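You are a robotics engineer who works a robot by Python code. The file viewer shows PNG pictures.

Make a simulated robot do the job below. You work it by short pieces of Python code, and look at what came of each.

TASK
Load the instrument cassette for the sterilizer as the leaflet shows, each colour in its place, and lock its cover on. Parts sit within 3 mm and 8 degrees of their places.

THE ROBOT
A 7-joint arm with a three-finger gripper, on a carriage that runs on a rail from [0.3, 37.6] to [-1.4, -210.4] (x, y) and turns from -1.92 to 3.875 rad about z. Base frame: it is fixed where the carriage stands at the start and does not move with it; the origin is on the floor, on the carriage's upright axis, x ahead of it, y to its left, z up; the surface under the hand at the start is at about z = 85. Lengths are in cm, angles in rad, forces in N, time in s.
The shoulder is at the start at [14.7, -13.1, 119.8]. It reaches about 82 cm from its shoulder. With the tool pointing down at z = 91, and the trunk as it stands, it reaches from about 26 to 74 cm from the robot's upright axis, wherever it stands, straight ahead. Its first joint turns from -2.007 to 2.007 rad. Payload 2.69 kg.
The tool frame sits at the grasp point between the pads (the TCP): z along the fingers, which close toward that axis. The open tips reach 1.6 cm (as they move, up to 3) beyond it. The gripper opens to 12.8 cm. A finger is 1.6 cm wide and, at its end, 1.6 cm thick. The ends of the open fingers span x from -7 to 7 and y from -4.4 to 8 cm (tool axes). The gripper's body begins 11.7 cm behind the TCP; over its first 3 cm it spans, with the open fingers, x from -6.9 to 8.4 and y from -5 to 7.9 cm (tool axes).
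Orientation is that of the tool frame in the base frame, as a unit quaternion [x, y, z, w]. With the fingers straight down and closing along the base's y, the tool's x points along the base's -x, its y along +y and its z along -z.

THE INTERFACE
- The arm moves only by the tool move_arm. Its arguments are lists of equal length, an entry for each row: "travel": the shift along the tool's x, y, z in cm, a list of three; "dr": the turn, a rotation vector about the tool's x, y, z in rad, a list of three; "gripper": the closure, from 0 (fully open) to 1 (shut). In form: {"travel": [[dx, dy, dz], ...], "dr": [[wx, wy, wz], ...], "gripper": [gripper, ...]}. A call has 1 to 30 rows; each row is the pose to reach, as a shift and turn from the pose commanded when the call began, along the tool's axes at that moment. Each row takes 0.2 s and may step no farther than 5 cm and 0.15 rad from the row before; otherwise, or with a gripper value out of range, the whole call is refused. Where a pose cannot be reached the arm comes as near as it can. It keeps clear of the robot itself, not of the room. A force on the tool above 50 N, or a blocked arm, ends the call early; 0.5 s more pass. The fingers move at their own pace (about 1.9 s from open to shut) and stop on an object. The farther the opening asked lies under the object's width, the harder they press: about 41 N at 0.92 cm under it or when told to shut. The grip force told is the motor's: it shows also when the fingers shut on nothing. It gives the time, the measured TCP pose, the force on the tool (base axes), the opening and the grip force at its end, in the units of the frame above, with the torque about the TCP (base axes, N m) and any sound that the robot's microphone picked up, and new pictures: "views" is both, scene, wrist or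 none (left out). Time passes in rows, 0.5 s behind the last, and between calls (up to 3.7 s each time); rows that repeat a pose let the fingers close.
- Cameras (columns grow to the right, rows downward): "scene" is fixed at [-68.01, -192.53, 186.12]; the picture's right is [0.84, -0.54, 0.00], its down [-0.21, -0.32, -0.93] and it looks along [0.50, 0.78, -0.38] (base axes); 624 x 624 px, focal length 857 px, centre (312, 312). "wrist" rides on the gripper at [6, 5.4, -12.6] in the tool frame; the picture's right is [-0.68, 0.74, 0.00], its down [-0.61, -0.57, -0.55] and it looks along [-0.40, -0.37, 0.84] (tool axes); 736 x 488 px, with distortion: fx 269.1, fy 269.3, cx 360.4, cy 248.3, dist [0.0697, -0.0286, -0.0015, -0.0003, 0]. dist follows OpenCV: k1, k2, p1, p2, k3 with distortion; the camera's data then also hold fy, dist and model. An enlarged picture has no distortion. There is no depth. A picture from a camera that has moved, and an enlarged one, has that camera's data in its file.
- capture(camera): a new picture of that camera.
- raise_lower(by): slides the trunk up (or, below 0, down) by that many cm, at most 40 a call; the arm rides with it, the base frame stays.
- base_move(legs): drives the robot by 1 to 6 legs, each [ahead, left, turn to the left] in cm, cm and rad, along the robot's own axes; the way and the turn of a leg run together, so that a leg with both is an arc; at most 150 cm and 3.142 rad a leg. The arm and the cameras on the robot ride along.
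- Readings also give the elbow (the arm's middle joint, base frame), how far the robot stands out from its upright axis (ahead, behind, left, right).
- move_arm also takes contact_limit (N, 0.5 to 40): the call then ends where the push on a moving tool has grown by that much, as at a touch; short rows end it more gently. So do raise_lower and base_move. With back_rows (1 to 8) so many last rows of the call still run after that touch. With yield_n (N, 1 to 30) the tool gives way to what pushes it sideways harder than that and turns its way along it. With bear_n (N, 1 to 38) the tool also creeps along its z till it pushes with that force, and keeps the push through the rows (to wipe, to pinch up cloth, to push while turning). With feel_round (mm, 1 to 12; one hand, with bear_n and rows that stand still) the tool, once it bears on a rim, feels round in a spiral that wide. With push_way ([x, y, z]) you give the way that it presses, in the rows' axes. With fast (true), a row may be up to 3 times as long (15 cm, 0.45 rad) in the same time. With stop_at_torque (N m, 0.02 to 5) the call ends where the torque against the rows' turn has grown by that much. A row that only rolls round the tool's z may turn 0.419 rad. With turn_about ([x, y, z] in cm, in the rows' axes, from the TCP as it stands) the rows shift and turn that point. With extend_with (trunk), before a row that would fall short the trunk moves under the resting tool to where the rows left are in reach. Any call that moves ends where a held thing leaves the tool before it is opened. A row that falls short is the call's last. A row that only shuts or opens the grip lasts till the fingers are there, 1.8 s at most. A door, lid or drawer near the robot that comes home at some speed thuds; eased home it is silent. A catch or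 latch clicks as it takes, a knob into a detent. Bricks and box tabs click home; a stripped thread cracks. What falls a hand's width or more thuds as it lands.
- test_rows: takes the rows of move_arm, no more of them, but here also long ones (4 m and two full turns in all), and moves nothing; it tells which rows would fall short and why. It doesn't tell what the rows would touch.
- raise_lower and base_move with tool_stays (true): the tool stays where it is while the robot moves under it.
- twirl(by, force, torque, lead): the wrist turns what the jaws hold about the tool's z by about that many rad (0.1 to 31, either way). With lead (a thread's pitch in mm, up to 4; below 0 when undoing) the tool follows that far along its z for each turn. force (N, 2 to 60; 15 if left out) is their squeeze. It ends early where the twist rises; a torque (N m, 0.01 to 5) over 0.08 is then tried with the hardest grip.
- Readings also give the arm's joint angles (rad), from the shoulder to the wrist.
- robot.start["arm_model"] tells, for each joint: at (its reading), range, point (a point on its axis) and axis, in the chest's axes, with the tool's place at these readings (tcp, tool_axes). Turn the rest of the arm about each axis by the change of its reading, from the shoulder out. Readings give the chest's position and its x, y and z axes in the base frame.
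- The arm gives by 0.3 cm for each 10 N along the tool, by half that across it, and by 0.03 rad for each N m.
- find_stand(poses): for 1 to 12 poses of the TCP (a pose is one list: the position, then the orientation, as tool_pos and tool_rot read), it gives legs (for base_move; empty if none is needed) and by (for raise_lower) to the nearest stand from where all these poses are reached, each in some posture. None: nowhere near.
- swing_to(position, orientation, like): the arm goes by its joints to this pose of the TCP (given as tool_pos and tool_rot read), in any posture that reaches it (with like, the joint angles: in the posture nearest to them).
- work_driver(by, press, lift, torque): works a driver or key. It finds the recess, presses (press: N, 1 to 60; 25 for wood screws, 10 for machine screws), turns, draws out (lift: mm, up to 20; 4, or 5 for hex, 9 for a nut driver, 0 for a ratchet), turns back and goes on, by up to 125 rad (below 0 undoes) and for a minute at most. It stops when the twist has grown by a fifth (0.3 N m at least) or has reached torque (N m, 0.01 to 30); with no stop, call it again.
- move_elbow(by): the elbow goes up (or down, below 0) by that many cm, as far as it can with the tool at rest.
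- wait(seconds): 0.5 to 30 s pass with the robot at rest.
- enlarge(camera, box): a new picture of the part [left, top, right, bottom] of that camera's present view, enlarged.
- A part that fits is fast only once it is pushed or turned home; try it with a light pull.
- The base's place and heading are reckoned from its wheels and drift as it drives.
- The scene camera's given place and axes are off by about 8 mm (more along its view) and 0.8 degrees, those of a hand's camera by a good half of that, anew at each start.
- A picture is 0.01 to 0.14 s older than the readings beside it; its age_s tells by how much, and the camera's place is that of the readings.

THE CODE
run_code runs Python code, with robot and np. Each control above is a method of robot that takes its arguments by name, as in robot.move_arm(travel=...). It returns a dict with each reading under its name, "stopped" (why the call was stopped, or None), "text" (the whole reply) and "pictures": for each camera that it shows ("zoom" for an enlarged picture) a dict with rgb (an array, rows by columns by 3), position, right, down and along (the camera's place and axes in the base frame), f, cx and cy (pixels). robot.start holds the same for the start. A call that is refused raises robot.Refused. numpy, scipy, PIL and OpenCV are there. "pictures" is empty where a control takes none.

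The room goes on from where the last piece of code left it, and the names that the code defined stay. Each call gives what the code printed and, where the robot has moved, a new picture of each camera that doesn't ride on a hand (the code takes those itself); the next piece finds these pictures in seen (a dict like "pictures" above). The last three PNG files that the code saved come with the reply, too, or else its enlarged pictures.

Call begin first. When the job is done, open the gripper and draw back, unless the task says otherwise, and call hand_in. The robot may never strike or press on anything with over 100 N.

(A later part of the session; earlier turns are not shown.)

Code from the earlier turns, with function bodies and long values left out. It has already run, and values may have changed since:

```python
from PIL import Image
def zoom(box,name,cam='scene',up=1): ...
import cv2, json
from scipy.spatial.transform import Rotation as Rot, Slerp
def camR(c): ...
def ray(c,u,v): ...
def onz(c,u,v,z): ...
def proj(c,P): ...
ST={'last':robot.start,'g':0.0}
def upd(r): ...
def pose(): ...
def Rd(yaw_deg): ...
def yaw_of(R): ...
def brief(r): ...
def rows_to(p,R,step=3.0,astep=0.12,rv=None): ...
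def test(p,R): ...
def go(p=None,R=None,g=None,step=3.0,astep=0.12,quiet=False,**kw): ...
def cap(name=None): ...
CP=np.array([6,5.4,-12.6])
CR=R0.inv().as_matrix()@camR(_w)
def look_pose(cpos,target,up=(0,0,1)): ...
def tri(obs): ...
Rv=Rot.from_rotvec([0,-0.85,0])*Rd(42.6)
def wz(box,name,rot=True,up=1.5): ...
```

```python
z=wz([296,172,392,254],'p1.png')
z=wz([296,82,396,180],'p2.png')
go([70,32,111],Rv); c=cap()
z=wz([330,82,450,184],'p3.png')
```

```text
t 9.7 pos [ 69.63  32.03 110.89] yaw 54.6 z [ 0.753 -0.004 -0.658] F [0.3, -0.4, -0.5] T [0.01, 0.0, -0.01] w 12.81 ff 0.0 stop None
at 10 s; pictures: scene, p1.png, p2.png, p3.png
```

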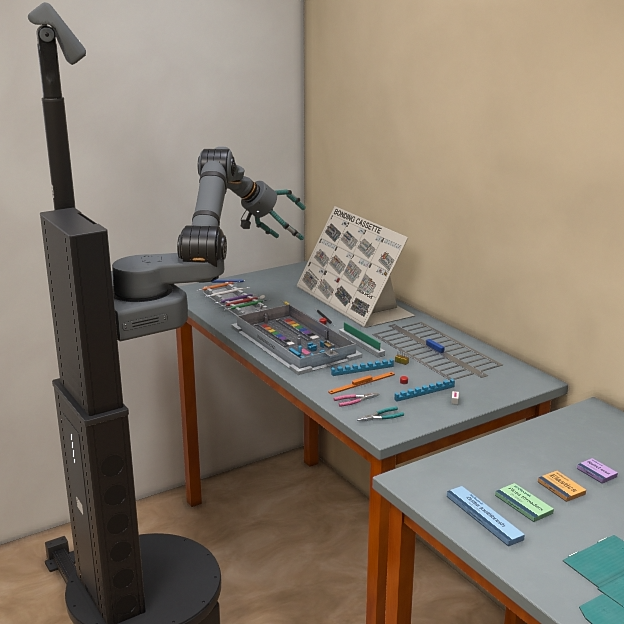

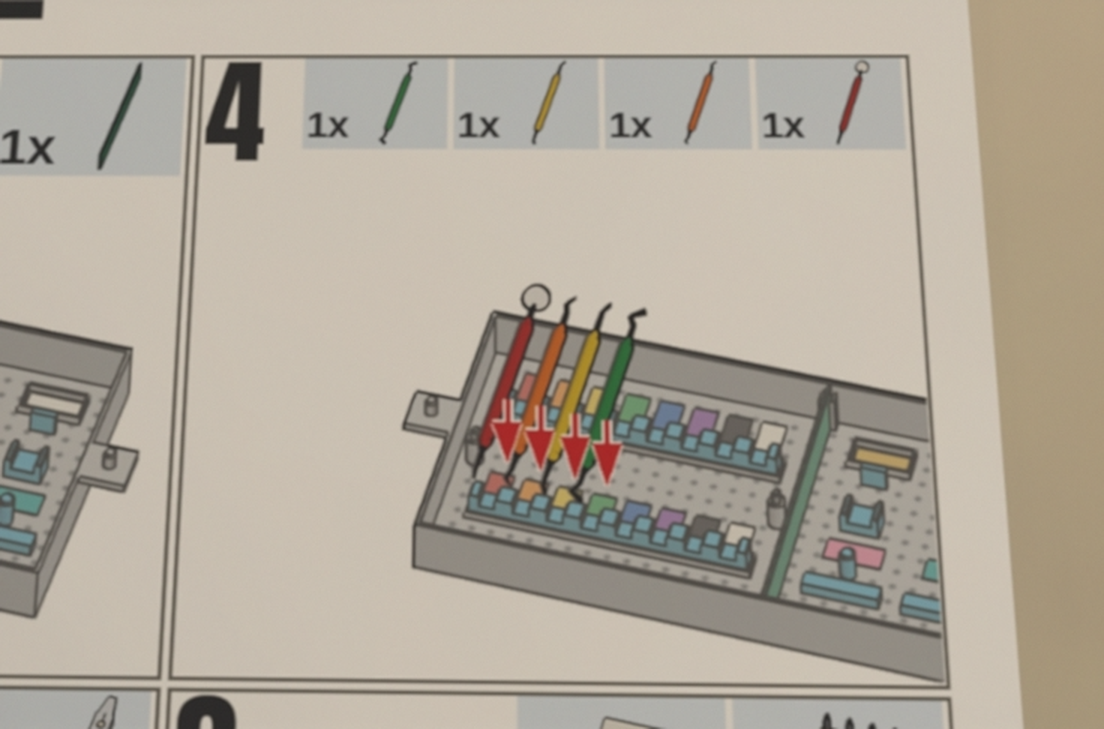

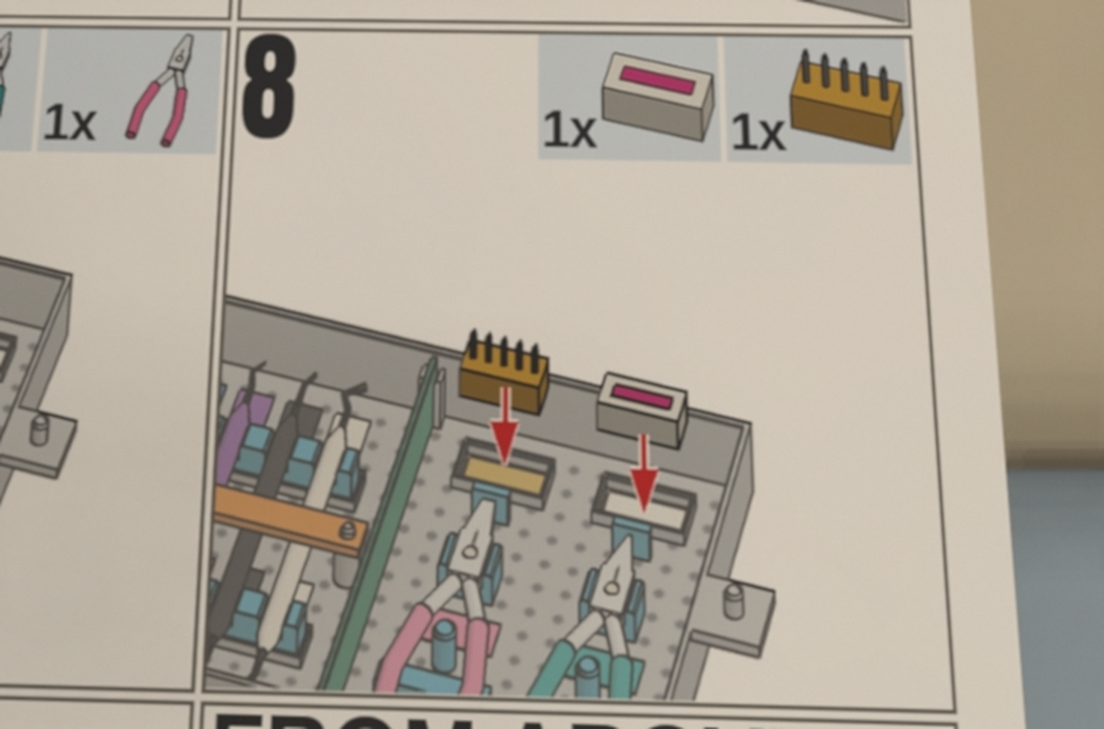

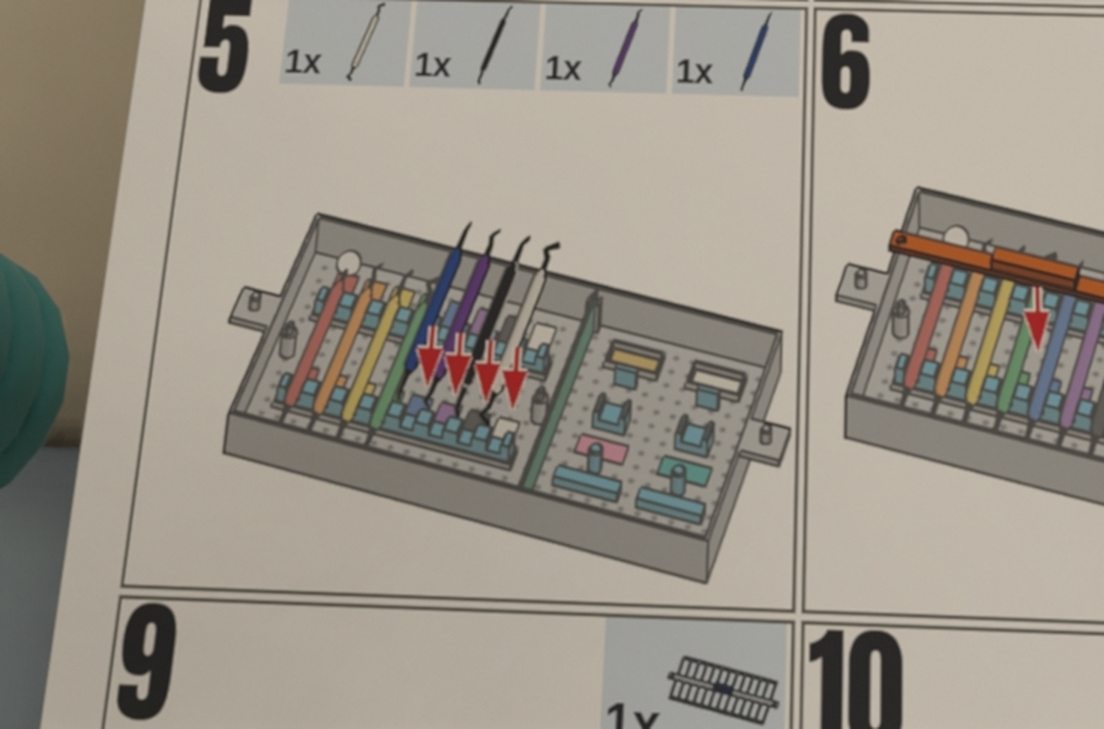

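```python
LOG=[]
def shot(box=None):
    r=robot.capture(camera='wrist') if box is None else robot.enlarge(camera='wrist',box=[float(b) for b in box])
    c=dict(r['pictures']['wrist' if box is None else 'zoom'])
    c['tp']=np.array(ST['last']['tool_pos']); c['tq']=np.array(ST['last']['tool_rot']); c['j']=ST['last']['joint angles']
    return c
go([58,20,112],Rd(42.6))
go([56,0,104],Rd(42.6))
for k in range(2):
    c=shot(); R=Rot.from_quat(c['tq']); print(R.inv().apply(c['position']-c['tp']), (R.inv().as_matrix()@camR(c)).ravel())
    r=upd(robot.wait(seconds=0.5)); brief(r)
Image.fromarray(c['rgb']).save('w.png')
z=shot([180,0,540,238]); Image.fromarray(z['rgb']).resize((1104,729)).save('z1.png'); print({k:v for k,v in z.items() if k!='rgb'})
```

```text
t 12.3 pos [ 58.07  20.08 111.95] yaw 42.5 z [-0.003  0.001 -1.   ] F [-0.9, 0.1, -0.9] T [0.0, 0.01, -0.04] w 12.81 ff 0.2 stop None 
t 14.4 pos [ 56.23  -0.09 103.54] yaw 43.2 z [-0.001  0.004 -1.   ] F [-0.1, 0.3, 1.0] T [0.0, 0.0, 0.0] w 12.81 ff 0.0 stop None 
[  6.075   5.478 -12.899] [-0.678 -0.613 -0.405  0.735 -0.567 -0.373 -0.001 -0.551  0.835]
t 14.9 pos [ 56.24  -0.06 103.57] yaw 43.1 z [ 0.001  0.003 -1.   ] F [0.2, 0.1, 0.3] T [0.0, 0.02, -0.01] w 12.81 ff 0.0 stop None 
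[  6.061   5.328 -12.8  ] [-0.678 -0.615 -0.403  0.735 -0.567 -0.371 -0.    -0.548  0.836]
t 15.4 pos [ 56.25  -0.04 103.57] yaw 43.1 z [ 0.001  0.003 -1.   ] F [-0.7, -0.1, 0.4] T [0.03, 0.01, -0.01] w 12.81 ff 0.0 stop None 
{'position': array([ 48.17,  -0.33, 116.36]), 'right': array([-0.007,  1.   ,  0.003]), 'down': array([0.836, 0.005, 0.549]), 'along': array([ 0.549,  0.006, -0.836]), 'f': 563.7, 'cx': 368.5, 'cy': 503.1, 'age_s': 0.102, 'tp': array([ 56.25,  -0.04, 103.57]), 'tq': array([-0.367,  0.93 ,  0.001,  0.001]), 'j': [0.703, -0.958, 0.597, 1.648, -0.278, 1.049, -0.778]}
at 15 s; pictures: scene, w.png, z1.png
```

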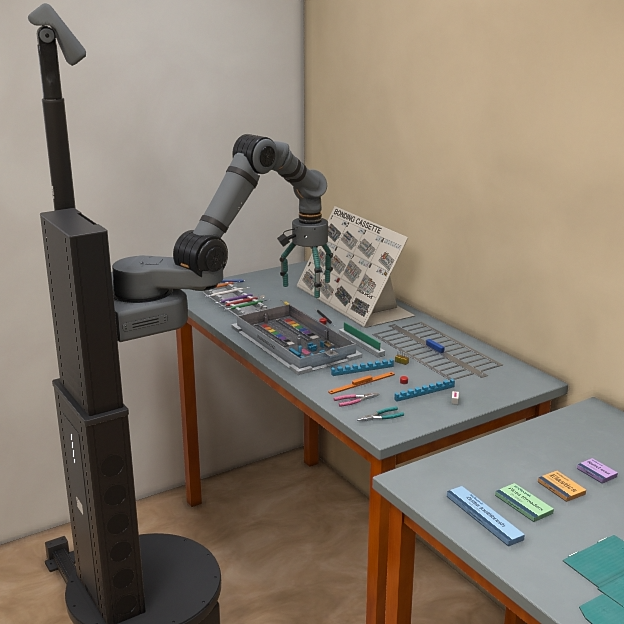

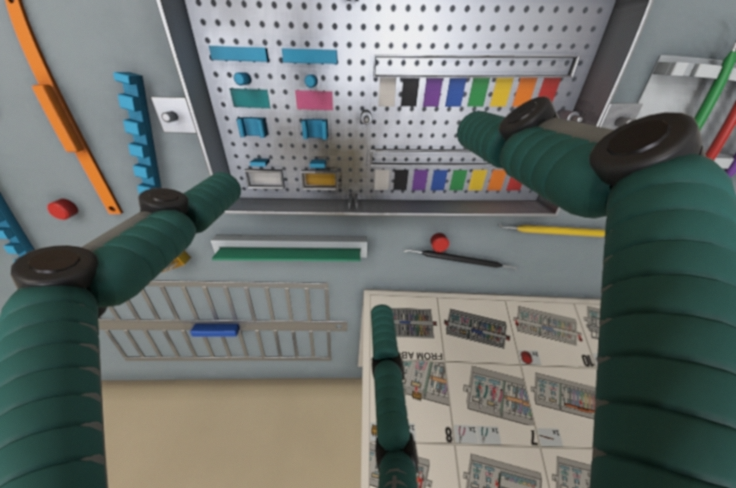

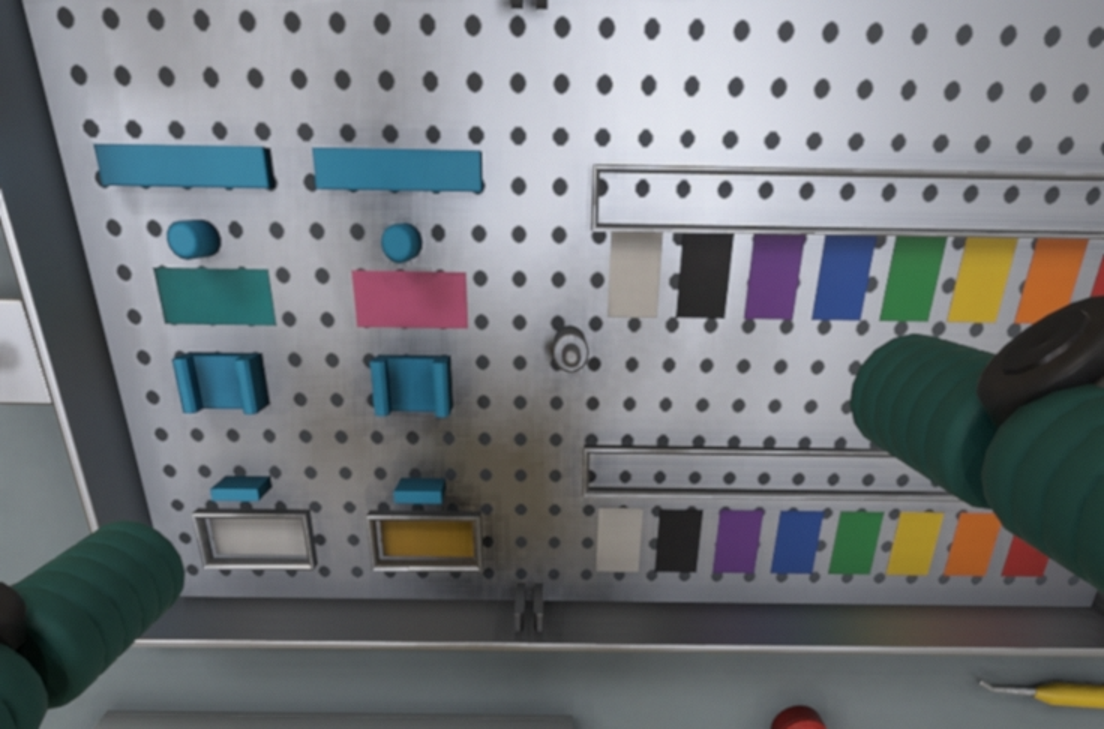

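```python
CAL=[]
def campose_to_tcp(cxy,z,R):
    o=R.apply(CP); return np.array([cxy[0]-o[0],cxy[1]-o[1],z])
plist=[((46,2),104,42.6,None),((46,2),97,42.6,None),((48,8),100,0,None),((50,10),104,-45,None),((51,8),98,-45,None),((54,6),101,-90,None),((48,0),100,0,None),((47,-4),101,90,None),((51,-5),104,135,None),((51,-4),98,135,None),((55,-2),101,170,None),((48,0),100,90,None)]
for cxy,z_,yw,_ in plist:
    R=Rd(yw); p=campose_to_tcp(cxy,z_,R)
    t=test(p,R)
    if 'every row' not in t: print(yw,t); continue
    r=go(p,R); print('  j',r['joint angles'])
    r=upd(robot.wait(seconds=0.5))
    CAL.append((shot(),shot([150,0,570,278])))
Image.fromarray(np.vstack([np.hstack([cv2.resize(CAL[min(i*3+j,len(CAL)-1)][1]['rgb'],(490,324)) for j in range(3)]) for i in range(4)])).save('m.png')
```

```text
t 16.2 pos [ 54.03   2.1  104.33] yaw 42.6 z [ 0.    -0.006 -1.   ] F [-0.1, 0.5, -0.4] T [-0.01, 0.02, 0.03] w 12.81 ff 0.0 stop None 
  j [0.695, -1.026, 0.538, 1.728, -0.281, 1.025, -0.681]
t 17.7 pos [53.88  2.23 97.03] yaw 42.5 z [ 0.  0. -1.] F [-0.1, -0.6, 0.2] T [0.05, -0.01, -0.01] w 12.81 ff 0.0 stop None 
  j [0.726, -1.058, 0.705, 1.778, -0.197, 0.764, -0.609]
t 19.9 pos [ 53.93   2.49 100.04] yaw -0.2 z [ 0.002 -0.    -1.   ] F [-0.3, 0.0, -0.1] T [-0.01, 0.01, -0.02] w 12.81 ff 0.1 stop None 
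  j [0.723, -1.066, 0.639, 1.754, -0.23, 0.869, 0.122]
t 22.3 pos [ 50.63   1.9  103.97] yaw -44.8 z [ 0.001  0.002 -1.   ] F [-0.4, -0.1, 0.3] T [-0.01, -0.02, 0.03] w 12.81 ff 0.0 stop None 
  j [0.728, -1.087, 0.466, 1.885, -0.241, 0.92, 0.897]
t 23.8 pos [51.29 -0.27 98.03] yaw -45.0 z [-0.006  0.    -1.   ] F [-0.6, 0.6, -0.1] T [-0.01, -0.02, 0.02] w 12.81 ff 0.1 stop None 
  j [0.773, -1.077, 0.621, 1.915, -0.178, 0.709, 0.906]
t 26.1 pos [ 48.54   0.31 100.96] yaw -90.6 z [ 0.003 -0.    -1.   ] F [0.1, -0.7, 0.2] T [0.01, 0.0, 0.0] w 12.81 ff 0.1 stop None 
  j [0.785, -1.136, 0.489, 2.004, -0.201, 0.754, 1.738]
t 29.7 pos [54.07 -5.39 99.92] yaw 0.3 z [ 0.    -0.006 -1.   ] F [-0.5, 0.2, -0.2] T [0.0, -0.01, 0.04] w 12.81 ff 0.1 stop None 
  j [0.808, -0.97, 0.623, 1.791, -0.23, 0.852, -0.061]
t 33.4 pos [ 52.29   1.89 101.34] yaw 90.0 z [-0.003  0.003 -1.   ] F [0.4, 0.3, 0.8] T [0.0, -0.01, 0.0] w 12.81 ff 0.1 stop None 
  j [0.78, -1.129, 0.597, 1.784, -0.227, 0.89, -1.464]
t 35.6 pos [ 50.65   3.18 103.81] yaw 135.2 z [ 0.002  0.004 -1.   ] F [-0.2, 0.6, 1.0] T [0.0, 0.02, 0.03] w 12.81 ff 0.0 stop None 
  j [0.771, -1.166, 0.503, 1.833, -0.243, 0.937, -2.22]
t 36.9 pos [50.7   4.02 98.15] yaw 135.1 z [-0.005 -0.002 -1.   ] F [0.3, -0.1, 1.2] T [0.04, -0.04, 0.02] w 12.81 ff 0.1 stop None 
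  j [0.806, -1.23, 0.651, 1.831, -0.202, 0.773, -2.131]
t 38.9 pos [ 49.87   4.31 100.88] yaw 170.2 z [ 0.006  0.001 -1.   ] F [0.4, -0.5, -0.5] T [0.01, -0.01, -0.01] w 12.81 ff 0.1 stop None 
  j [0.792, -1.232, 0.564, 1.862, -0.22, 0.827, -2.744]
t 42.2 pos [ 53.51   5.99 100.05] yaw 89.7 z [ 0.     0.003 -1.   ] F [-0.5, 0.2, -0.2] T [0.01, -0.03, -0.03] w 12.81 ff 0.1 stop None 
  j [0.672, -1.091, 0.644, 1.74, -0.229, 0.883, -1.382]
at 43 s; pictures: scene, m.png
```

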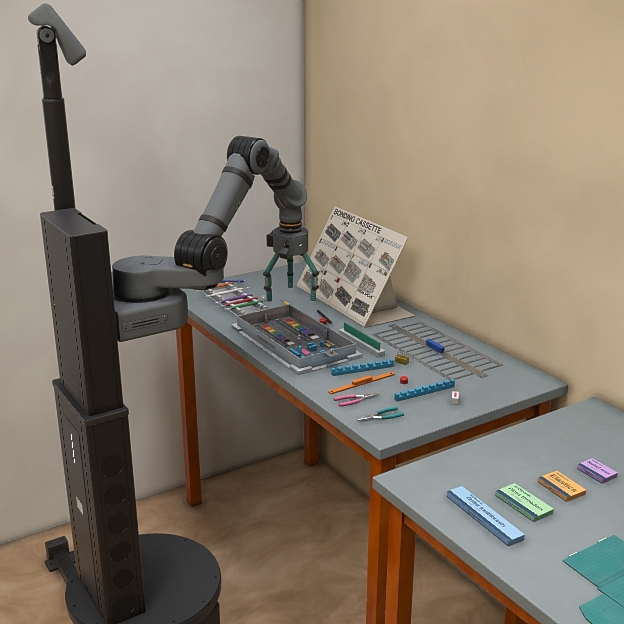

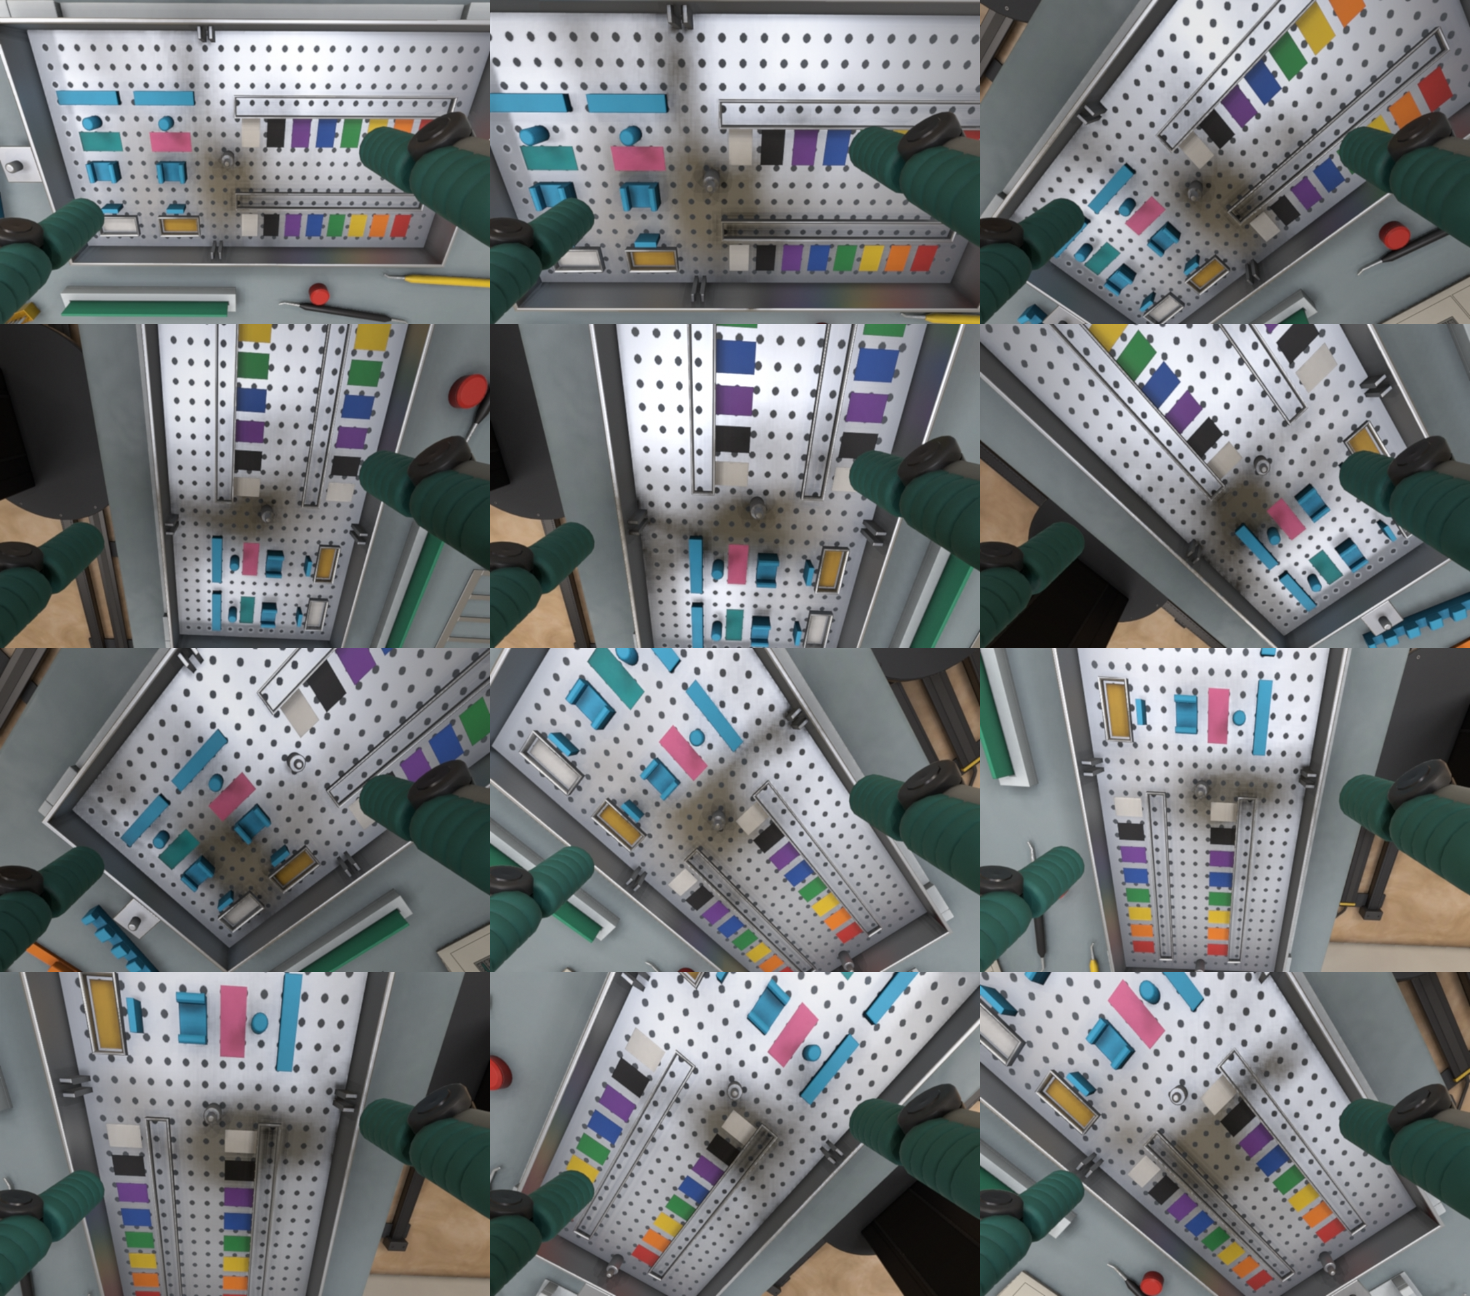

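```python
def ortho(c,x0,x1,y0,y1,z,s=30,grid=True,name=None,gs=1):
    # picture: up=+x, left=+y
    xs=x1-(np.arange(int((x1-x0)*s))+.5)/s; ys=y1-(np.arange(int((y1-y0)*s))+.5)/s
    X,Y=np.meshgrid(xs,ys,indexing='ij'); P=np.stack([X,Y,np.full_like(X,z)],-1)
    uv=proj(c,P).astype(np.float32)
    im=cv2.remap(c['rgb'],uv[...,0]-OFF,uv[...,1]-OFF,cv2.INTER_CUBIC)
    if grid:
        for x in np.arange(np.ceil(x0/gs)*gs,x1,gs):
            v=int((x1-x)*s); cv2.line(im,(0,v),(8,v),(255,255,0),1); cv2.putText(im,'%g'%x,(10,v+4),0,0.4,(255,255,0),1)
        for y in np.arange(np.ceil(y0/gs)*gs,y1,gs):
            u=int((y1-y)*s); cv2.line(im,(u,0),(u,8),(255,255,0),1); cv2.putText(im,'%g'%y,(u-8,20),0,0.4,(255,255,0),1)
    if name: Image.fromarray(im).save(name)
    return im
OFF=0.0
def dots(c):
    rgb=c['rgb']; g=cv2.cvtColor(rgb,cv2.COLOR_RGB2GRAY).astype(np.float32)
    gs=cv2.GaussianBlur(g,(0,0),0.7)
    bg=cv2.morphologyEx(gs,cv2.MORPH_CLOSE,cv2.getStructuringElement(cv2.MORPH_ELLIPSE,(27,27)))
    rt=gs/np.maximum(bg,1)
    n,lab,st,ce=cv2.connectedComponentsWithStats((rt<0.72).astype(np.uint8))
    out=[]
    for i in range(1,n):
        x,y,w_,h_,a=st[i]
        if a<8 or a>500 or max(w_,h_)>1.9*min(w_,h_) or a<0.55*w_*h_ or x<3 or y<3 or x+w_>g.shape[1]-3 or y+h_>g.shape[0]-3: continue
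        sl=(slice(y-2,y+h_+2),slice(x-2,x+w_+2)); W=np.clip(0.88-rt[sl],0,None)
        col=rgb[sl].reshape(-1,3).astype(float); sat=(col.max(1)-col.min(1))/(col.max(1)+1)
        if np.percentile(sat,90)>0.3 or bg[y+h_//2,x+w_//2]<70: continue
        yy,xx=np.mgrid[sl]; out.append([(W*xx).sum()/W.sum(),(W*yy).sum()/W.sum()])
    return np.array(out).reshape(-1,2)
def blob(c,hlo,hhi,smin=90,vmin=60):
    hsv=cv2.cvtColor(c['rgb'],cv2.COLOR_RGB2HSV); m=((hsv[...,0]>=hlo)&(hsv[...,0]<=hhi)&(hsv[...,1]>smin)&(hsv[...,2]>vmin)).astype(np.uint8)
    n,lab,st,ce=cv2.connectedComponentsWithStats(m)
    if n<2: return None
    i=1+np.argmax(st[1:,4]); return ce[i],st[i,4]
obs=[]
for a,z in CAL:
    b=blob(z,160,174,90,120)
    if b is not None and b[1]>300: obs.append((z,*b[0]))
P,res=tri(obs); print(P,np.array(res).T)
z=CAL[0][1]; D=dots(z); print(len(D))
ortho(z,38,66,-22,22,P[2],s=30,name='o.png',gs=2)
W=np.array([onz(z,*d,P[2]) for d in D])
from scipy.spatial import cKDTree
dd,_=cKDTree(W).query(W,2); print(np.median(dd[:,1]))
```

```text
[51.69  -5.597 81.765] [[ 0.9  6.1  7.6 -1.1  0.7  0.2 -6.  -1.4  2.5  6.3  1.8  8.6]
 [ 4.3 -0.1  0.1  0.4  0.6  4.3 13.8 -3.2 -2.1  2.9  3.5  8.6]]
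212
1.372682324822641
at 43 s; pictures: o.png
```

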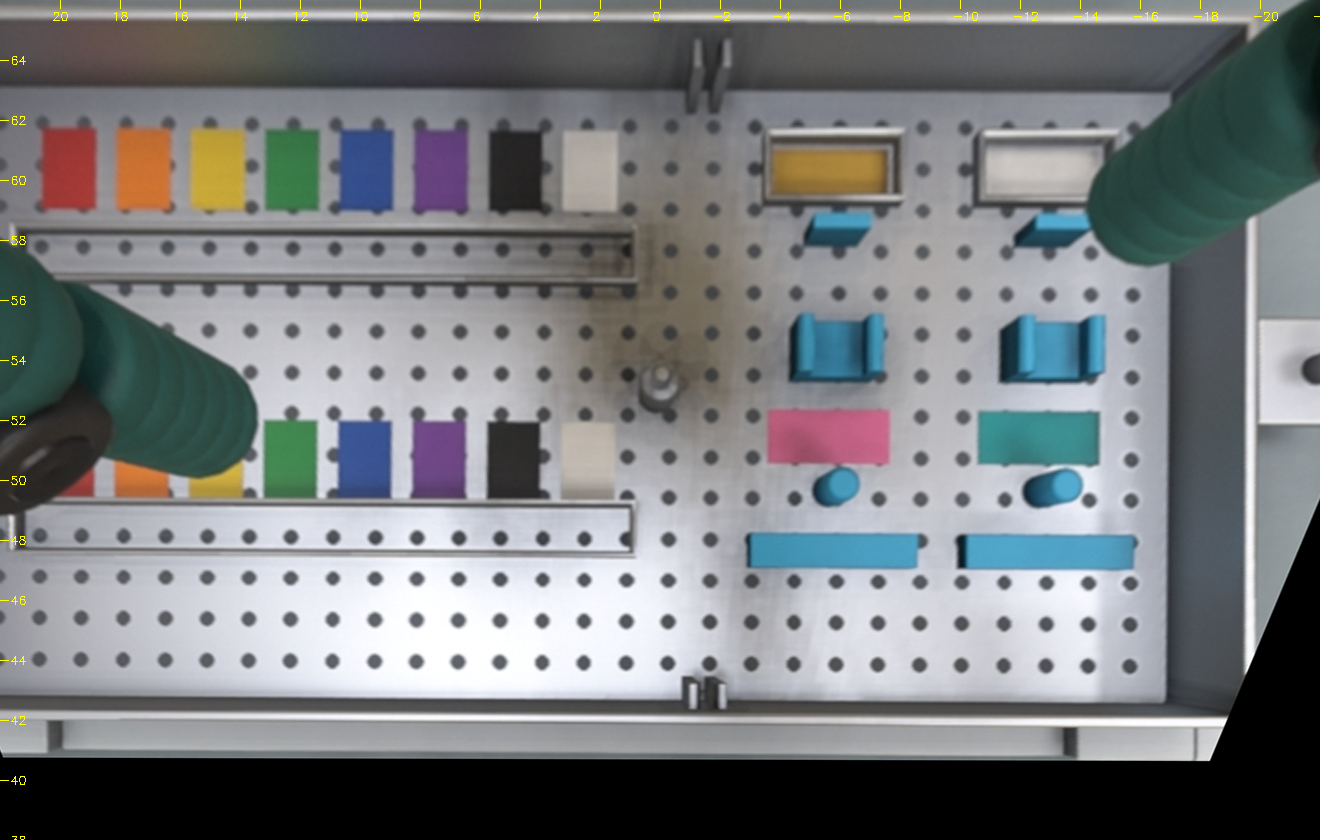

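```python
from scipy.optimize import least_squares
def fitgrid(c,G0,px,py,zf,anchor=None):
    D=dots(c); W=np.array([onz(c,*d,zf) for d in D])[:,:2]
    if anchor is not None: W=W+anchor
    ij=(W-G0)/[px,py]
    # grow from near the anchor
    ctr=np.array([0,0]); dist=np.linalg.norm(ij-ctr,axis=1)
    cur=ij.copy()
    for rad in (4,6,9,13,30,30):
        I=np.round(cur); ok=(np.linalg.norm(cur-I,axis=1)<(0.3 if rad<7 else 0.15))&(dist<rad)
        if ok.sum()<8: continue
        if rad<5:
            A,_=cv2.estimateAffine2D(ij[ok],I[ok],ransacReprojThreshold=0.1); cur=ij@A[:,:2].T+A[:,2]
        else:
            H,_=cv2.findHomography(ij[ok],I[ok],cv2.RANSAC,0.06); cur=cv2.perspectiveTransform(ij[None],H)[0]
    I=np.round(cur); ok=np.linalg.norm(cur-I,axis=1)<0.05
    return I[ok],D[ok]
z0=CAL[0][1]; zf=81.8
pk0=onz(z0,*blob(z0,160,174,90,120)[0],zf)[:2]
W=np.array([onz(z0,*d,zf) for d in dots(z0)])[:,:2]
G0=W[np.argmin(np.linalg.norm(W-[52.15,-3.1],axis=1))]; print(pk0,G0)
OBS=[]
for a,z in CAL:
    pk=onz(z,*blob(z,160,174,90,120)[0],zf)[:2]
    I,D=fitgrid(z,G0,1.37,1.395,zf,pk0-pk)
    K=np.array([[z['f'],0,z['cx']],[0,z['f'],z['cy']],[0,0,1]])
    obj=np.c_[I*[1.37,1.395],np.zeros(len(I))]
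    ok,rv,tv=cv2.solvePnP(obj,D,K,None); e=cv2.projectPoints(obj,rv,tv,K,None)[0][:,0]-D
    Rm=cv2.Rodrigues(rv)[0]; cp=-Rm.T@tv[:,0]
    print(len(I),I.min(0),I.max(0),'rms %.2f'%e.std(),z['position']-cp, np.degrees(Rot.from_matrix(camR(z)@Rm).as_rotvec()))
    OBS.append((I,D))
```

```text
[51.415 -5.615] [52.125 -3.104]
204 [-6. -9.] [ 7. 18.] rms 0.17 [52.051 -2.993 81.848] [-0.113 -0.137 -0.378]
181 [-6. -9.] [ 7. 16.] rms 0.25 [52.128 -3.01  82.836] [-0.113 -0.128 -0.399]
170 [-6. -9.] [ 7. 18.] rms 0.24 [52.089 -3.137 82.504] [-0.096  0.104 -0.396]
178 [-6. -9.] [ 7. 13.] rms 0.22 [52.531 -3.055 82.041] [ 0.017  0.032 -0.367]
146 [-6. -8.] [ 7. 10.] rms 0.26 [52.372 -2.781 82.711] [ 0.042  0.019 -0.408]
163 [-6. -9.] [ 7. 16.] rms 0.26 [52.516 -2.805 82.393] [ 0.117 -0.135 -0.341]
140 [-6. -9.] [ 7. 12.] rms 0.27 [52.087 -2.191 82.48 ] [ 0.041  0.22  -0.448]
191 [-6. -9.] [ 7. 17.] rms 0.26 [52.271 -2.834 82.301] [ 0.031 -0.145 -0.293]
175 [-6. -5.] [ 7. 16.] rms 0.25 [52.326 -2.872 82.053] [-0.001 -0.274 -0.429]
147 [-6. -3.] [ 7. 15.] rms 0.23 [52.563 -2.888 82.721] [-0.248 -0.163 -0.359]
178 [-6. -9.] [ 7. 18.] rms 0.24 [52.544 -3.051 82.329] [ 0.057 -0.116 -0.381]
165 [-6. -6.] [ 7. 18.] rms 0.25 [52.257 -3.389 82.424] [ 0.03  -0.225 -0.369]
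at 43 s; pictures: none, as the robot has not moved
```

```python
def pnp(z,I,D,px,py,off=0.0):
    K=np.array([[z['f'],0,z['cx']],[0,z['f'],z['cy']],[0,0,1]])
    obj=np.c_[I*[px,py],np.zeros(len(I))]
    ok,rv,tv=cv2.solvePnP(obj,D+off,K,None); e=cv2.projectPoints(obj,rv,tv,K,None)[0][:,0]-D-off
    Rm=cv2.Rodrigues(rv)[0]; return -Rm.T@tv[:,0],Rm.T,e.std()
for asp in (1.0,1.005,1.01,1.015,1.02,1.025,1.03):
    print(asp,np.mean([pnp(z,I,D,1,asp,0.5)[2] for (a,z),(I,D) in zip(CAL,OBS)]))
arm=robot.start['arm_model']
def fk(j):
    T=np.eye(4)
    for q,q0,p,ax in zip(j,arm['at'],arm['point'],arm['axis']):
        ax=np.array(ax)/np.linalg.norm(ax); Rm=Rot.from_rotvec(ax*(q-q0)).as_matrix(); M=np.eye(4); M[:3,:3]=Rm; M[:3,3]=np.array(p)-Rm@np.array(p); T=T@M
    return T[:3,:3]@np.array(arm['tcp'])+T[:3,3], T[:3,:3]@np.array(arm['tool_axes']).T
for a,z in CAL:
    R=Rot.from_quat(z['tq']); print(R.inv().apply(z['position']-z['tp']), np.degrees(Rot.from_matrix(R.inv().as_matrix()@camR(z)@CR.T).as_rotvec()), z['tp']-fk(z['j'])[0], a['position']-z['position'])
```

```text
1.0 0.8367058186966845
1.005 0.5954487046647591
1.01 0.3712288958742489
1.015 0.2186203572883568
1.02 0.2860920091778672
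1.025 0.4887596706887569
1.03 0.7186961118991672
[  6.074   5.487 -12.606] [0.093 0.055 0.116] [  0.088   0.022 121.689] [0. 0. 0.]
[  5.944   5.384 -12.59 ] [ 0.096 -0.124  0.006] [ -0.047  -0.144 121.726] [0. 0. 0.]
[  5.85    5.428 -12.743] [ 0.132  0.064 -0.034] [ -0.049  -0.098 121.74 ] [0. 0. 0.]
[  5.835   5.561 -12.711] [ 0.185 -0.088  0.039] [  0.05   -0.016 121.825] [0. 0. 0.]
[  5.925   5.416 -12.557] [ 0.01  -0.05   0.167] [  0.051  -0.1   121.841] [0. 0. 0.]
[  5.842   5.577 -12.73 ] [ 0.093 -0.039 -0.009] [ -0.042   0.034 121.682] [0. 0. 0.]
[  5.879   5.29  -12.693] [-0.085  0.136  0.03 ] [ -0.003  -0.012 121.69 ] [0. 0. 0.]
[  5.954   5.216 -12.602] [-0.123 -0.072 -0.02 ] [ -0.115  -0.059 122.018] [0. 0. 0.]
[  6.132   5.569 -12.75 ] [ 0.163 -0.056  0.06 ] [ -0.021   0.114 121.896] [0. 0. 0.]
[  6.07    5.382 -12.578] [-0.033  0.059  0.062] [  0.004  -0.002 121.772] [0. 0. 0.]
[  6.111   5.513 -12.6  ] [-0.026  0.079  0.061] [ -0.054   0.064 121.775] [0. 0. 0.]
[  5.999   5.293 -12.647] [-0.038  0.032 -0.024] [  0.049  -0.102 121.721] [0. 0. 0.]
at 43 s; pictures: none, as the robot has not moved
```

```python
ASP=1.0162
PN=[pnp(z,I,D,1,ASP,0.5) for (a,z),(I,D) in zip(CAL,OBS)]
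def src_pose(z,mode):
    Rc=Rot.from_matrix(camR(z)@CR.T); pc=np.array(z['position'])-Rc.apply(CP)
    Rt=Rot.from_quat(z['tq']); pt=z['tp']
    pf,Rf=fk(z['j']); pf=pf+[0,0,121.8]; Rf=Rot.from_matrix(Rf)
    if mode=='cam': return pc,Rc
    if mode=='tool': return pt,Rt
    if mode=='fk': return pf,Rf
    if mode=='ct': return (pc+pt)/2,Rot.concatenate([Rc,Rt]).mean()
    return (pc+pt+pf)/3,Rot.concatenate([Rc,Rt,Rf]).mean()
def he(mode,PN,CAL,verbose=False):
    SP=[src_pose(z,mode) for a,z in CAL]
    def res(x):
        out=[]
        dp,dr,s,g,gr=x[:3],x[3:6],x[6],x[7:10],x[10:13]
        for (p,R),(cp,cR,_) in zip(SP,PN):
            Rcam=R*Rot.from_rotvec(dr)*Rot.from_matrix(CR); pcam=p+R.apply(CP+dp)
            G=Rot.from_rotvec(gr)
            # tool pose as implied by pnp
            Rt=G*Rot.from_matrix(cR)*(Rot.from_rotvec(dr)*Rot.from_matrix(CR)).inv(); pt=g+G.apply(cp*s)-Rt.apply(CP+dp)
            out+=list((pt-p)/0.08)+list((Rt*R.inv()).as_rotvec()/0.0015)
        return np.r_[out,dp/0.4]
    r=least_squares(res,np.r_[0,0,0,0,0,0,1.2,52,-3,86,0,0,0])
    e=r.fun[:-3].reshape(-1,6)*np.r_[[0.08]*3,[0.0015]*3]
    print(mode,r.x[:3],np.degrees(r.x[3:6]),r.x[6],r.x[7:10],np.degrees(r.x[10:]),'\n   rms',e.std(0)[:3],np.degrees(e.std(0)[3:]))
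    if verbose: print(e); print(np.sqrt(np.diag(np.linalg.inv(r.jac.T@r.jac))))
    return r.x
for m in ('cam','tool','fk','ct','all'): X=he(m,PN,CAL,m=='all')
```

```text
cam [-0.633 -0.43   0.01 ] [-0.09  -0.045  0.723] 1.2238783169768632 [52.21  -2.408 85.732] [ 0.018 -0.022 -1.092] 
   rms [0.055 0.025 0.038] [0.082 0.073 0.031]
tool [-0.679 -0.429  0.007] [-0.051 -0.055  0.396] 1.2098144523049739 [52.138 -2.278 86.002] [ 0.039 -0.044 -0.728] 
   rms [0.076 0.049 0.042] [0.065 0.087 0.058]
fk [-0.669 -0.485 -0.015] [-0.054 -0.006 -0.117] 1.2104070239405151 [52.186 -2.249 86.023] [ 0.042 -0.018 -0.184] 
   rms [0.034 0.038 0.08 ] [0.038 0.074 0.067]
ct [-0.656 -0.43   0.008] [-0.071 -0.05   0.561] 1.2168463074374842 [52.174 -2.343 85.867] [ 0.028 -0.033 -0.911] 
   rms [0.054 0.028 0.023] [0.06  0.069 0.036]
all [-0.66  -0.448  0.001] [-0.065 -0.035  0.334] 1.2146891554993977 [52.178 -2.312 85.919] [ 0.033 -0.028 -0.668] 
   rms [0.043 0.022 0.021] [0.047 0.063 0.03 ]
[[-0.039  0.011 -0.007 -0.    -0.     0.   ]
 [-0.003  0.031 -0.034  0.001 -0.001  0.   ]
 [ 0.072  0.004  0.016  0.    -0.001  0.   ]
 [-0.02  -0.01  -0.007  0.     0.    -0.   ]
 [-0.06  -0.036 -0.01   0.001  0.001 -0.001]
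 [ 0.015 -0.001 -0.005  0.     0.001  0.   ]
 [-0.029  0.021  0.008 -0.001 -0.002  0.001]
 [ 0.07   0.038  0.028 -0.001  0.001 -0.   ]
 [ 0.053 -0.016  0.046  0.     0.001  0.   ]
 [-0.054 -0.034 -0.021  0.001 -0.    -0.001]
 [-0.009 -0.007 -0.005 -0.001 -0.001  0.   ]
 [ 0.004 -0.    -0.009 -0.002  0.002 -0.   ]]
[0.048 0.05  0.399 0.    0.    0.01  0.009 0.051 0.041 0.451 0.    0.    0.01 ]
at 43 s; pictures: none, as the robot has not moved
```

```python
def setcal(X):
    global DP,DR,PITCH,GP,GR
    DP=X[:3];DR=Rot.from_rotvec(X[3:6]);PITCH=X[6];GP=X[7:10];GR=Rot.from_rotvec(X[10:13])
setcal(X)
def withpose(c,p,R):
    c=dict(c); M=(R*DR).as_matrix()@CR
    c['position']=p+R.apply(CP+DP); c['right'],c['down'],c['along']=M.T; c['p']=p; c['R']=R
    return c
def fix(c,mode='all'): return withpose(c,*src_pose(c,mode))
OFF=0.5
def match(cf):
    D=dots(cf)
    if len(D)<8: return np.zeros((0,2)),np.zeros((0,2))
    W=np.array([onz(cf,*(d+.5),GP[2]) for d in D]); ij=GR.inv().apply(W-GP)[:,:2]/[PITCH,PITCH*ASP]
    inside=(ij[:,0]>-6.5)&(ij[:,0]<7.5)&(ij[:,1]>-9.5)&(ij[:,1]<18.5)
    ij=ij[inside];D=D[inside]
    if len(D)<8: return np.zeros((0,2)),np.zeros((0,2))
    sh=np.angle(np.exp(2j*np.pi*ij).sum(0))/2/np.pi; cur=ij-sh
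    for k in range(3):
        I=np.round(cur); ok=np.linalg.norm(cur-I,axis=1)<0.22
        if ok.sum()<8: return np.zeros((0,2)),np.zeros((0,2))
        H,_=cv2.findHomography(ij[ok],I[ok],cv2.RANSAC,0.05); cur=cv2.perspectiveTransform(ij[None],H)[0]
    I=np.round(cur); ok=np.linalg.norm(cur-I,axis=1)<0.04
    return I[ok],D[ok]
def tilt(ax,ang,yw): return Rot.from_rotvec(np.array(ax,float)*ang)*Rd(yw)
pl=[([55,-14,101],Rd(100)),([55,16,101],Rd(0)),([54,0,115],Rd(42.6)),([54,12,101],tilt([1,0,0],0.5,42.6)),([54,-8,101],tilt([1,0,0],-0.5,42.6)),([45,2,101],tilt([0,1,0],0.55,42.6)),([53,2,101],tilt([0,1,0],0.25,42.6)),([62,2,101],tilt([0,1,0],-0.3,42.6)),([52,14,101],tilt([1,0,0],0.5,-45)),([52,-12,101],tilt([1,0,0],-0.5,130))]
for p,R in pl:
    t=test(p,R)
    if 'every row' not in t: print(p,t); continue
    r=go(p,R,quiet=True)
    r=upd(robot.wait(seconds=0.5))
    z=shot([150,0,570,278]); I,D=match(fix(z))
    if len(I)>30:
        CAL.append((None,z)); OBS.append((I,D)); PN.append(pnp(z,I,D,1,ASP,0.5)); print(p,len(I),I.min(0),I.max(0),PN[-1][2],fix(z)['position']-GP-GR.apply(PN[-1][0]*PITCH))
go([54,0,105],Rd(42.6))
for m in ('cam','tool','fk','ct','all'): X=he(m,PN,CAL,m=='all')
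```

```text
[55, -14, 101] 125 [-6. -9.] [7. 9.] 0.19016760292737492 [ 0.098 -0.102  0.037]
[55, 16, 101] 141 [-6. -6.] [ 7. 18.] 0.17364487317928004 [-0.074  0.048 -0.077]
[54, 0, 115] 207 [-6. -9.] [ 7. 18.] 0.14053662292740474 [ 0.073 -0.027  0.017]
[54, 12, 101] 91 [-6.  4.] [ 7. 18.] 0.1778314018794237 [-0.007 -0.239 -0.043]
[54, -8, 101] 88 [-6. -9.] [7. 3.] 0.26005522888348553 [ 0.022  0.286 -0.041]
[45, 2, 101] 101 [-6. -9.] [-3. 18.] 0.11980335294380991 [ 0.219  0.044 -0.009]
[53, 2, 101] 188 [-6. -9.] [ 7. 18.] 0.1554852012663652 [ 0.084  0.045 -0.005]
[62, 2, 101] 31 [ 4. -9.] [ 7. 15.] 0.23266893076387474 [-0.043  0.016  0.045]
[52, 14, 101] 72 [-6. 10.] [ 7. 18.] 0.1475024197429931 [ 0.014 -0.105 -0.113]
[52, -12, 101] 53 [-6. -9.] [ 7. -4.] 0.17881565440411978 [ 0.058  0.101 -0.027]
t 76.1 pos [ 53.9   -0.04 104.95] yaw 42.5 z [ 0.006 -0.004 -1.   ] F [0.5, 0.6, -0.1] T [-0.06, -0.01, -0.02] w 12.81 ff 0.1 stop None 
cam [-0.607 -0.496  0.469] [-0.093 -0.052  0.125] 1.2193974604856281 [52.26  -2.382 85.375] [ 0.025  0.016 -0.469] 
   rms [0.054 0.054 0.048] [0.1  0.12 0.05]
tool [-0.669 -0.444  0.388] [-0.068 -0.049  0.139] 1.2164203249325134 [52.142 -2.287 85.463] [ 0.032  0.008 -0.483] 
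   rms [0.071 0.049 0.057] [0.102 0.103 0.069]
fk [-0.659 -0.445  0.353] [-0.068 -0.011  0.078] 1.2165694924652897 [52.176 -2.285 85.52 ] [ 0.03   0.004 -0.376] 
   rms [0.036 0.038 0.093] [0.075 0.101 0.068]
ct [-0.638 -0.47   0.428] [-0.081 -0.051  0.132] 1.2179092743990751 [52.201 -2.335 85.419] [ 0.029  0.012 -0.476] 
   rms [0.048 0.04  0.034] [0.092 0.103 0.042]
all [-0.645 -0.462  0.403] [-0.076 -0.037  0.114] 1.2174626013189271 [52.193 -2.318 85.453] [ 0.029  0.009 -0.442] 
   rms [0.035 0.029 0.032] [0.084 0.099 0.036]
[[-0.039  0.015 -0.001 -0.     0.     0.   ]
 [-0.008  0.032 -0.045  0.     0.     0.001]
 [ 0.063  0.02   0.012 -0.    -0.     0.001]
 [-0.023  0.     0.001  0.     0.001 -0.   ]
 [-0.056 -0.029 -0.016  0.001  0.002 -0.001]
 [ 0.024  0.003 -0.003  0.     0.002  0.   ]
 [-0.006  0.022  0.004 -0.001 -0.002  0.001]
 [ 0.079  0.026  0.028 -0.001  0.001 -0.   ]
 [ 0.065 -0.03   0.053  0.     0.001  0.001]
 [-0.048 -0.044 -0.027  0.002  0.    -0.001]
 [-0.002 -0.012 -0.004 -0.    -0.001  0.   ]
 [-0.002  0.002 -0.012 -0.002  0.002 -0.   ]
 [-0.005  0.05  -0.041 -0.001 -0.    -0.001]
 [ 0.023  0.01   0.073  0.     0.     0.   ]
 [-0.038  0.02   0.025 -0.    -0.001 -0.001]
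 [-0.011  0.031 -0.017 -0.003  0.     0.001]
 [ 0.012 -0.068 -0.028  0.003 -0.001  0.   ]
 [-0.004 -0.029 -0.044  0.001 -0.     0.001]
 [ 0.034 -0.04  -0.003 -0.    -0.    -0.001]
 [-0.004  0.016 -0.001  0.001 -0.006  0.   ]
 [-0.027 -0.015  0.064  0.003  0.    -0.   ]
 [-0.026  0.02  -0.021 -0.003  0.001 -0.   ]]
[0.024 0.024 0.072 0.    0.    0.001 0.003 0.021 0.023 0.116 0.    0.    0.001]
at 76 s; pictures: scene, 143_zoom.png, 147_zoom.png, 151_zoom.png
```

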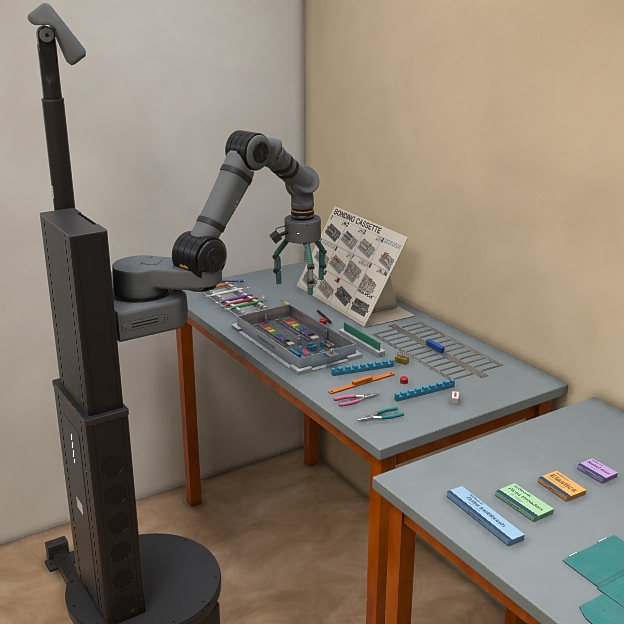

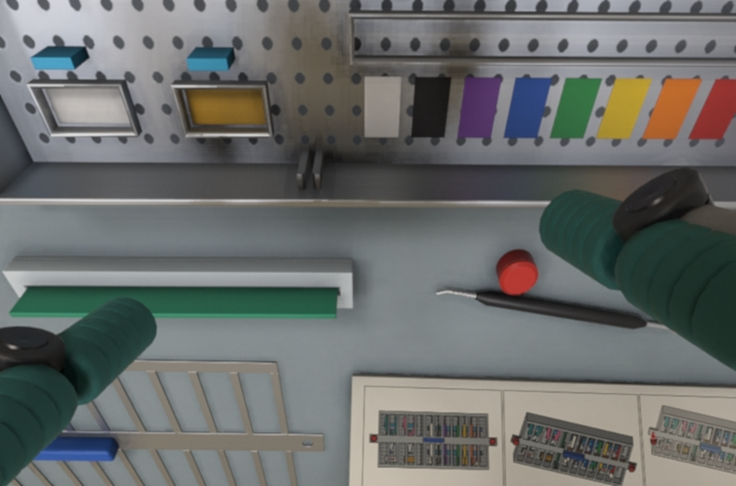

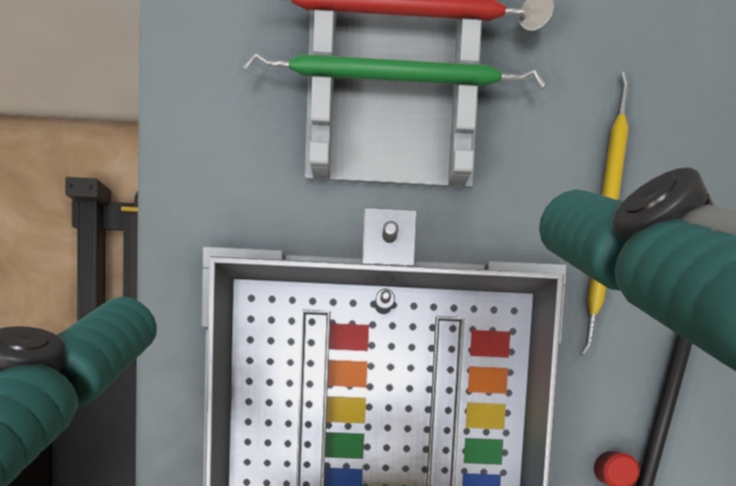

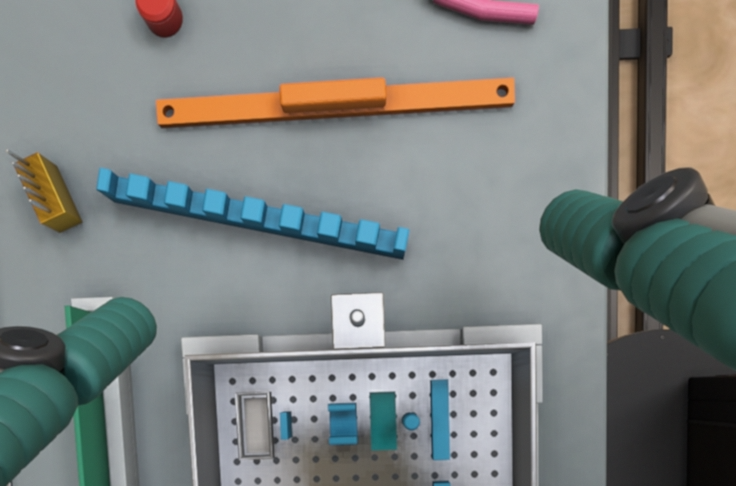

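```python
setcal(X); GR=Rot.from_euler('z',X[12]); CYAW=np.degrees(X[12])
def C2W(u,v,h=0): return GP+GR.apply([u,v,h])
def W2C(P): return GR.inv().apply(np.asarray(P)-GP)
def incass(c):
    c=dict(c); c['position']=W2C(c['position'])
    for k in ('right','down','along'): c[k]=GR.inv().apply(c[k])
    return c
def pnpcam(z,I,D):
    cp,cR,_=pnp(z,I,D,PITCH,PITCH*ASP,0.5); c=dict(z); c['position']=cp; c['right'],c['down'],c['along']=cR.T; return c
CC=[pnpcam(z,I,D) for (a,z),(I,D) in zip(CAL,OBS)]
for i,c in enumerate(CC): print(i,c['position'])
ortho(CC[1],-10,12,-14,6,0,s=50,name='o1.png')
ortho(CC[3],-10,12,4,27,0,s=50,name='o2.png')
```

```text
0 [-5.577  4.467 31.103]
1 [-5.533  4.412 23.791]
2 [-3.609  9.802 26.808]
3 [-1.924 11.451 30.762]
4 [-1.271  9.313 24.792]
5 [ 1.394  7.929 27.734]
6 [-3.526  1.938 26.714]
7 [-4.593 -1.142 28.041]
8 [-1.122 -1.984 30.575]
9 [-1.276 -0.963 24.933]
10 [ 2.1    0.787 27.644]
11 [-3.616  2.951 26.8  ]
12 [ -1.007 -17.685  27.886]
13 [-2.728 23.37  27.385]
14 [-5.438  2.224 41.982]
15 [-5.155  8.448 26.408]
16 [-5.744  0.137 26.225]
17 [-6.707  4.486 29.758]
18 [-3.274  4.091 29.188]
19 [-0.856  4.176 25.328]
20 [-0.594 16.814 29.729]
21 [ -0.27  -10.119  29.658]
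at 76 s; pictures: o1.png, o2.png
```

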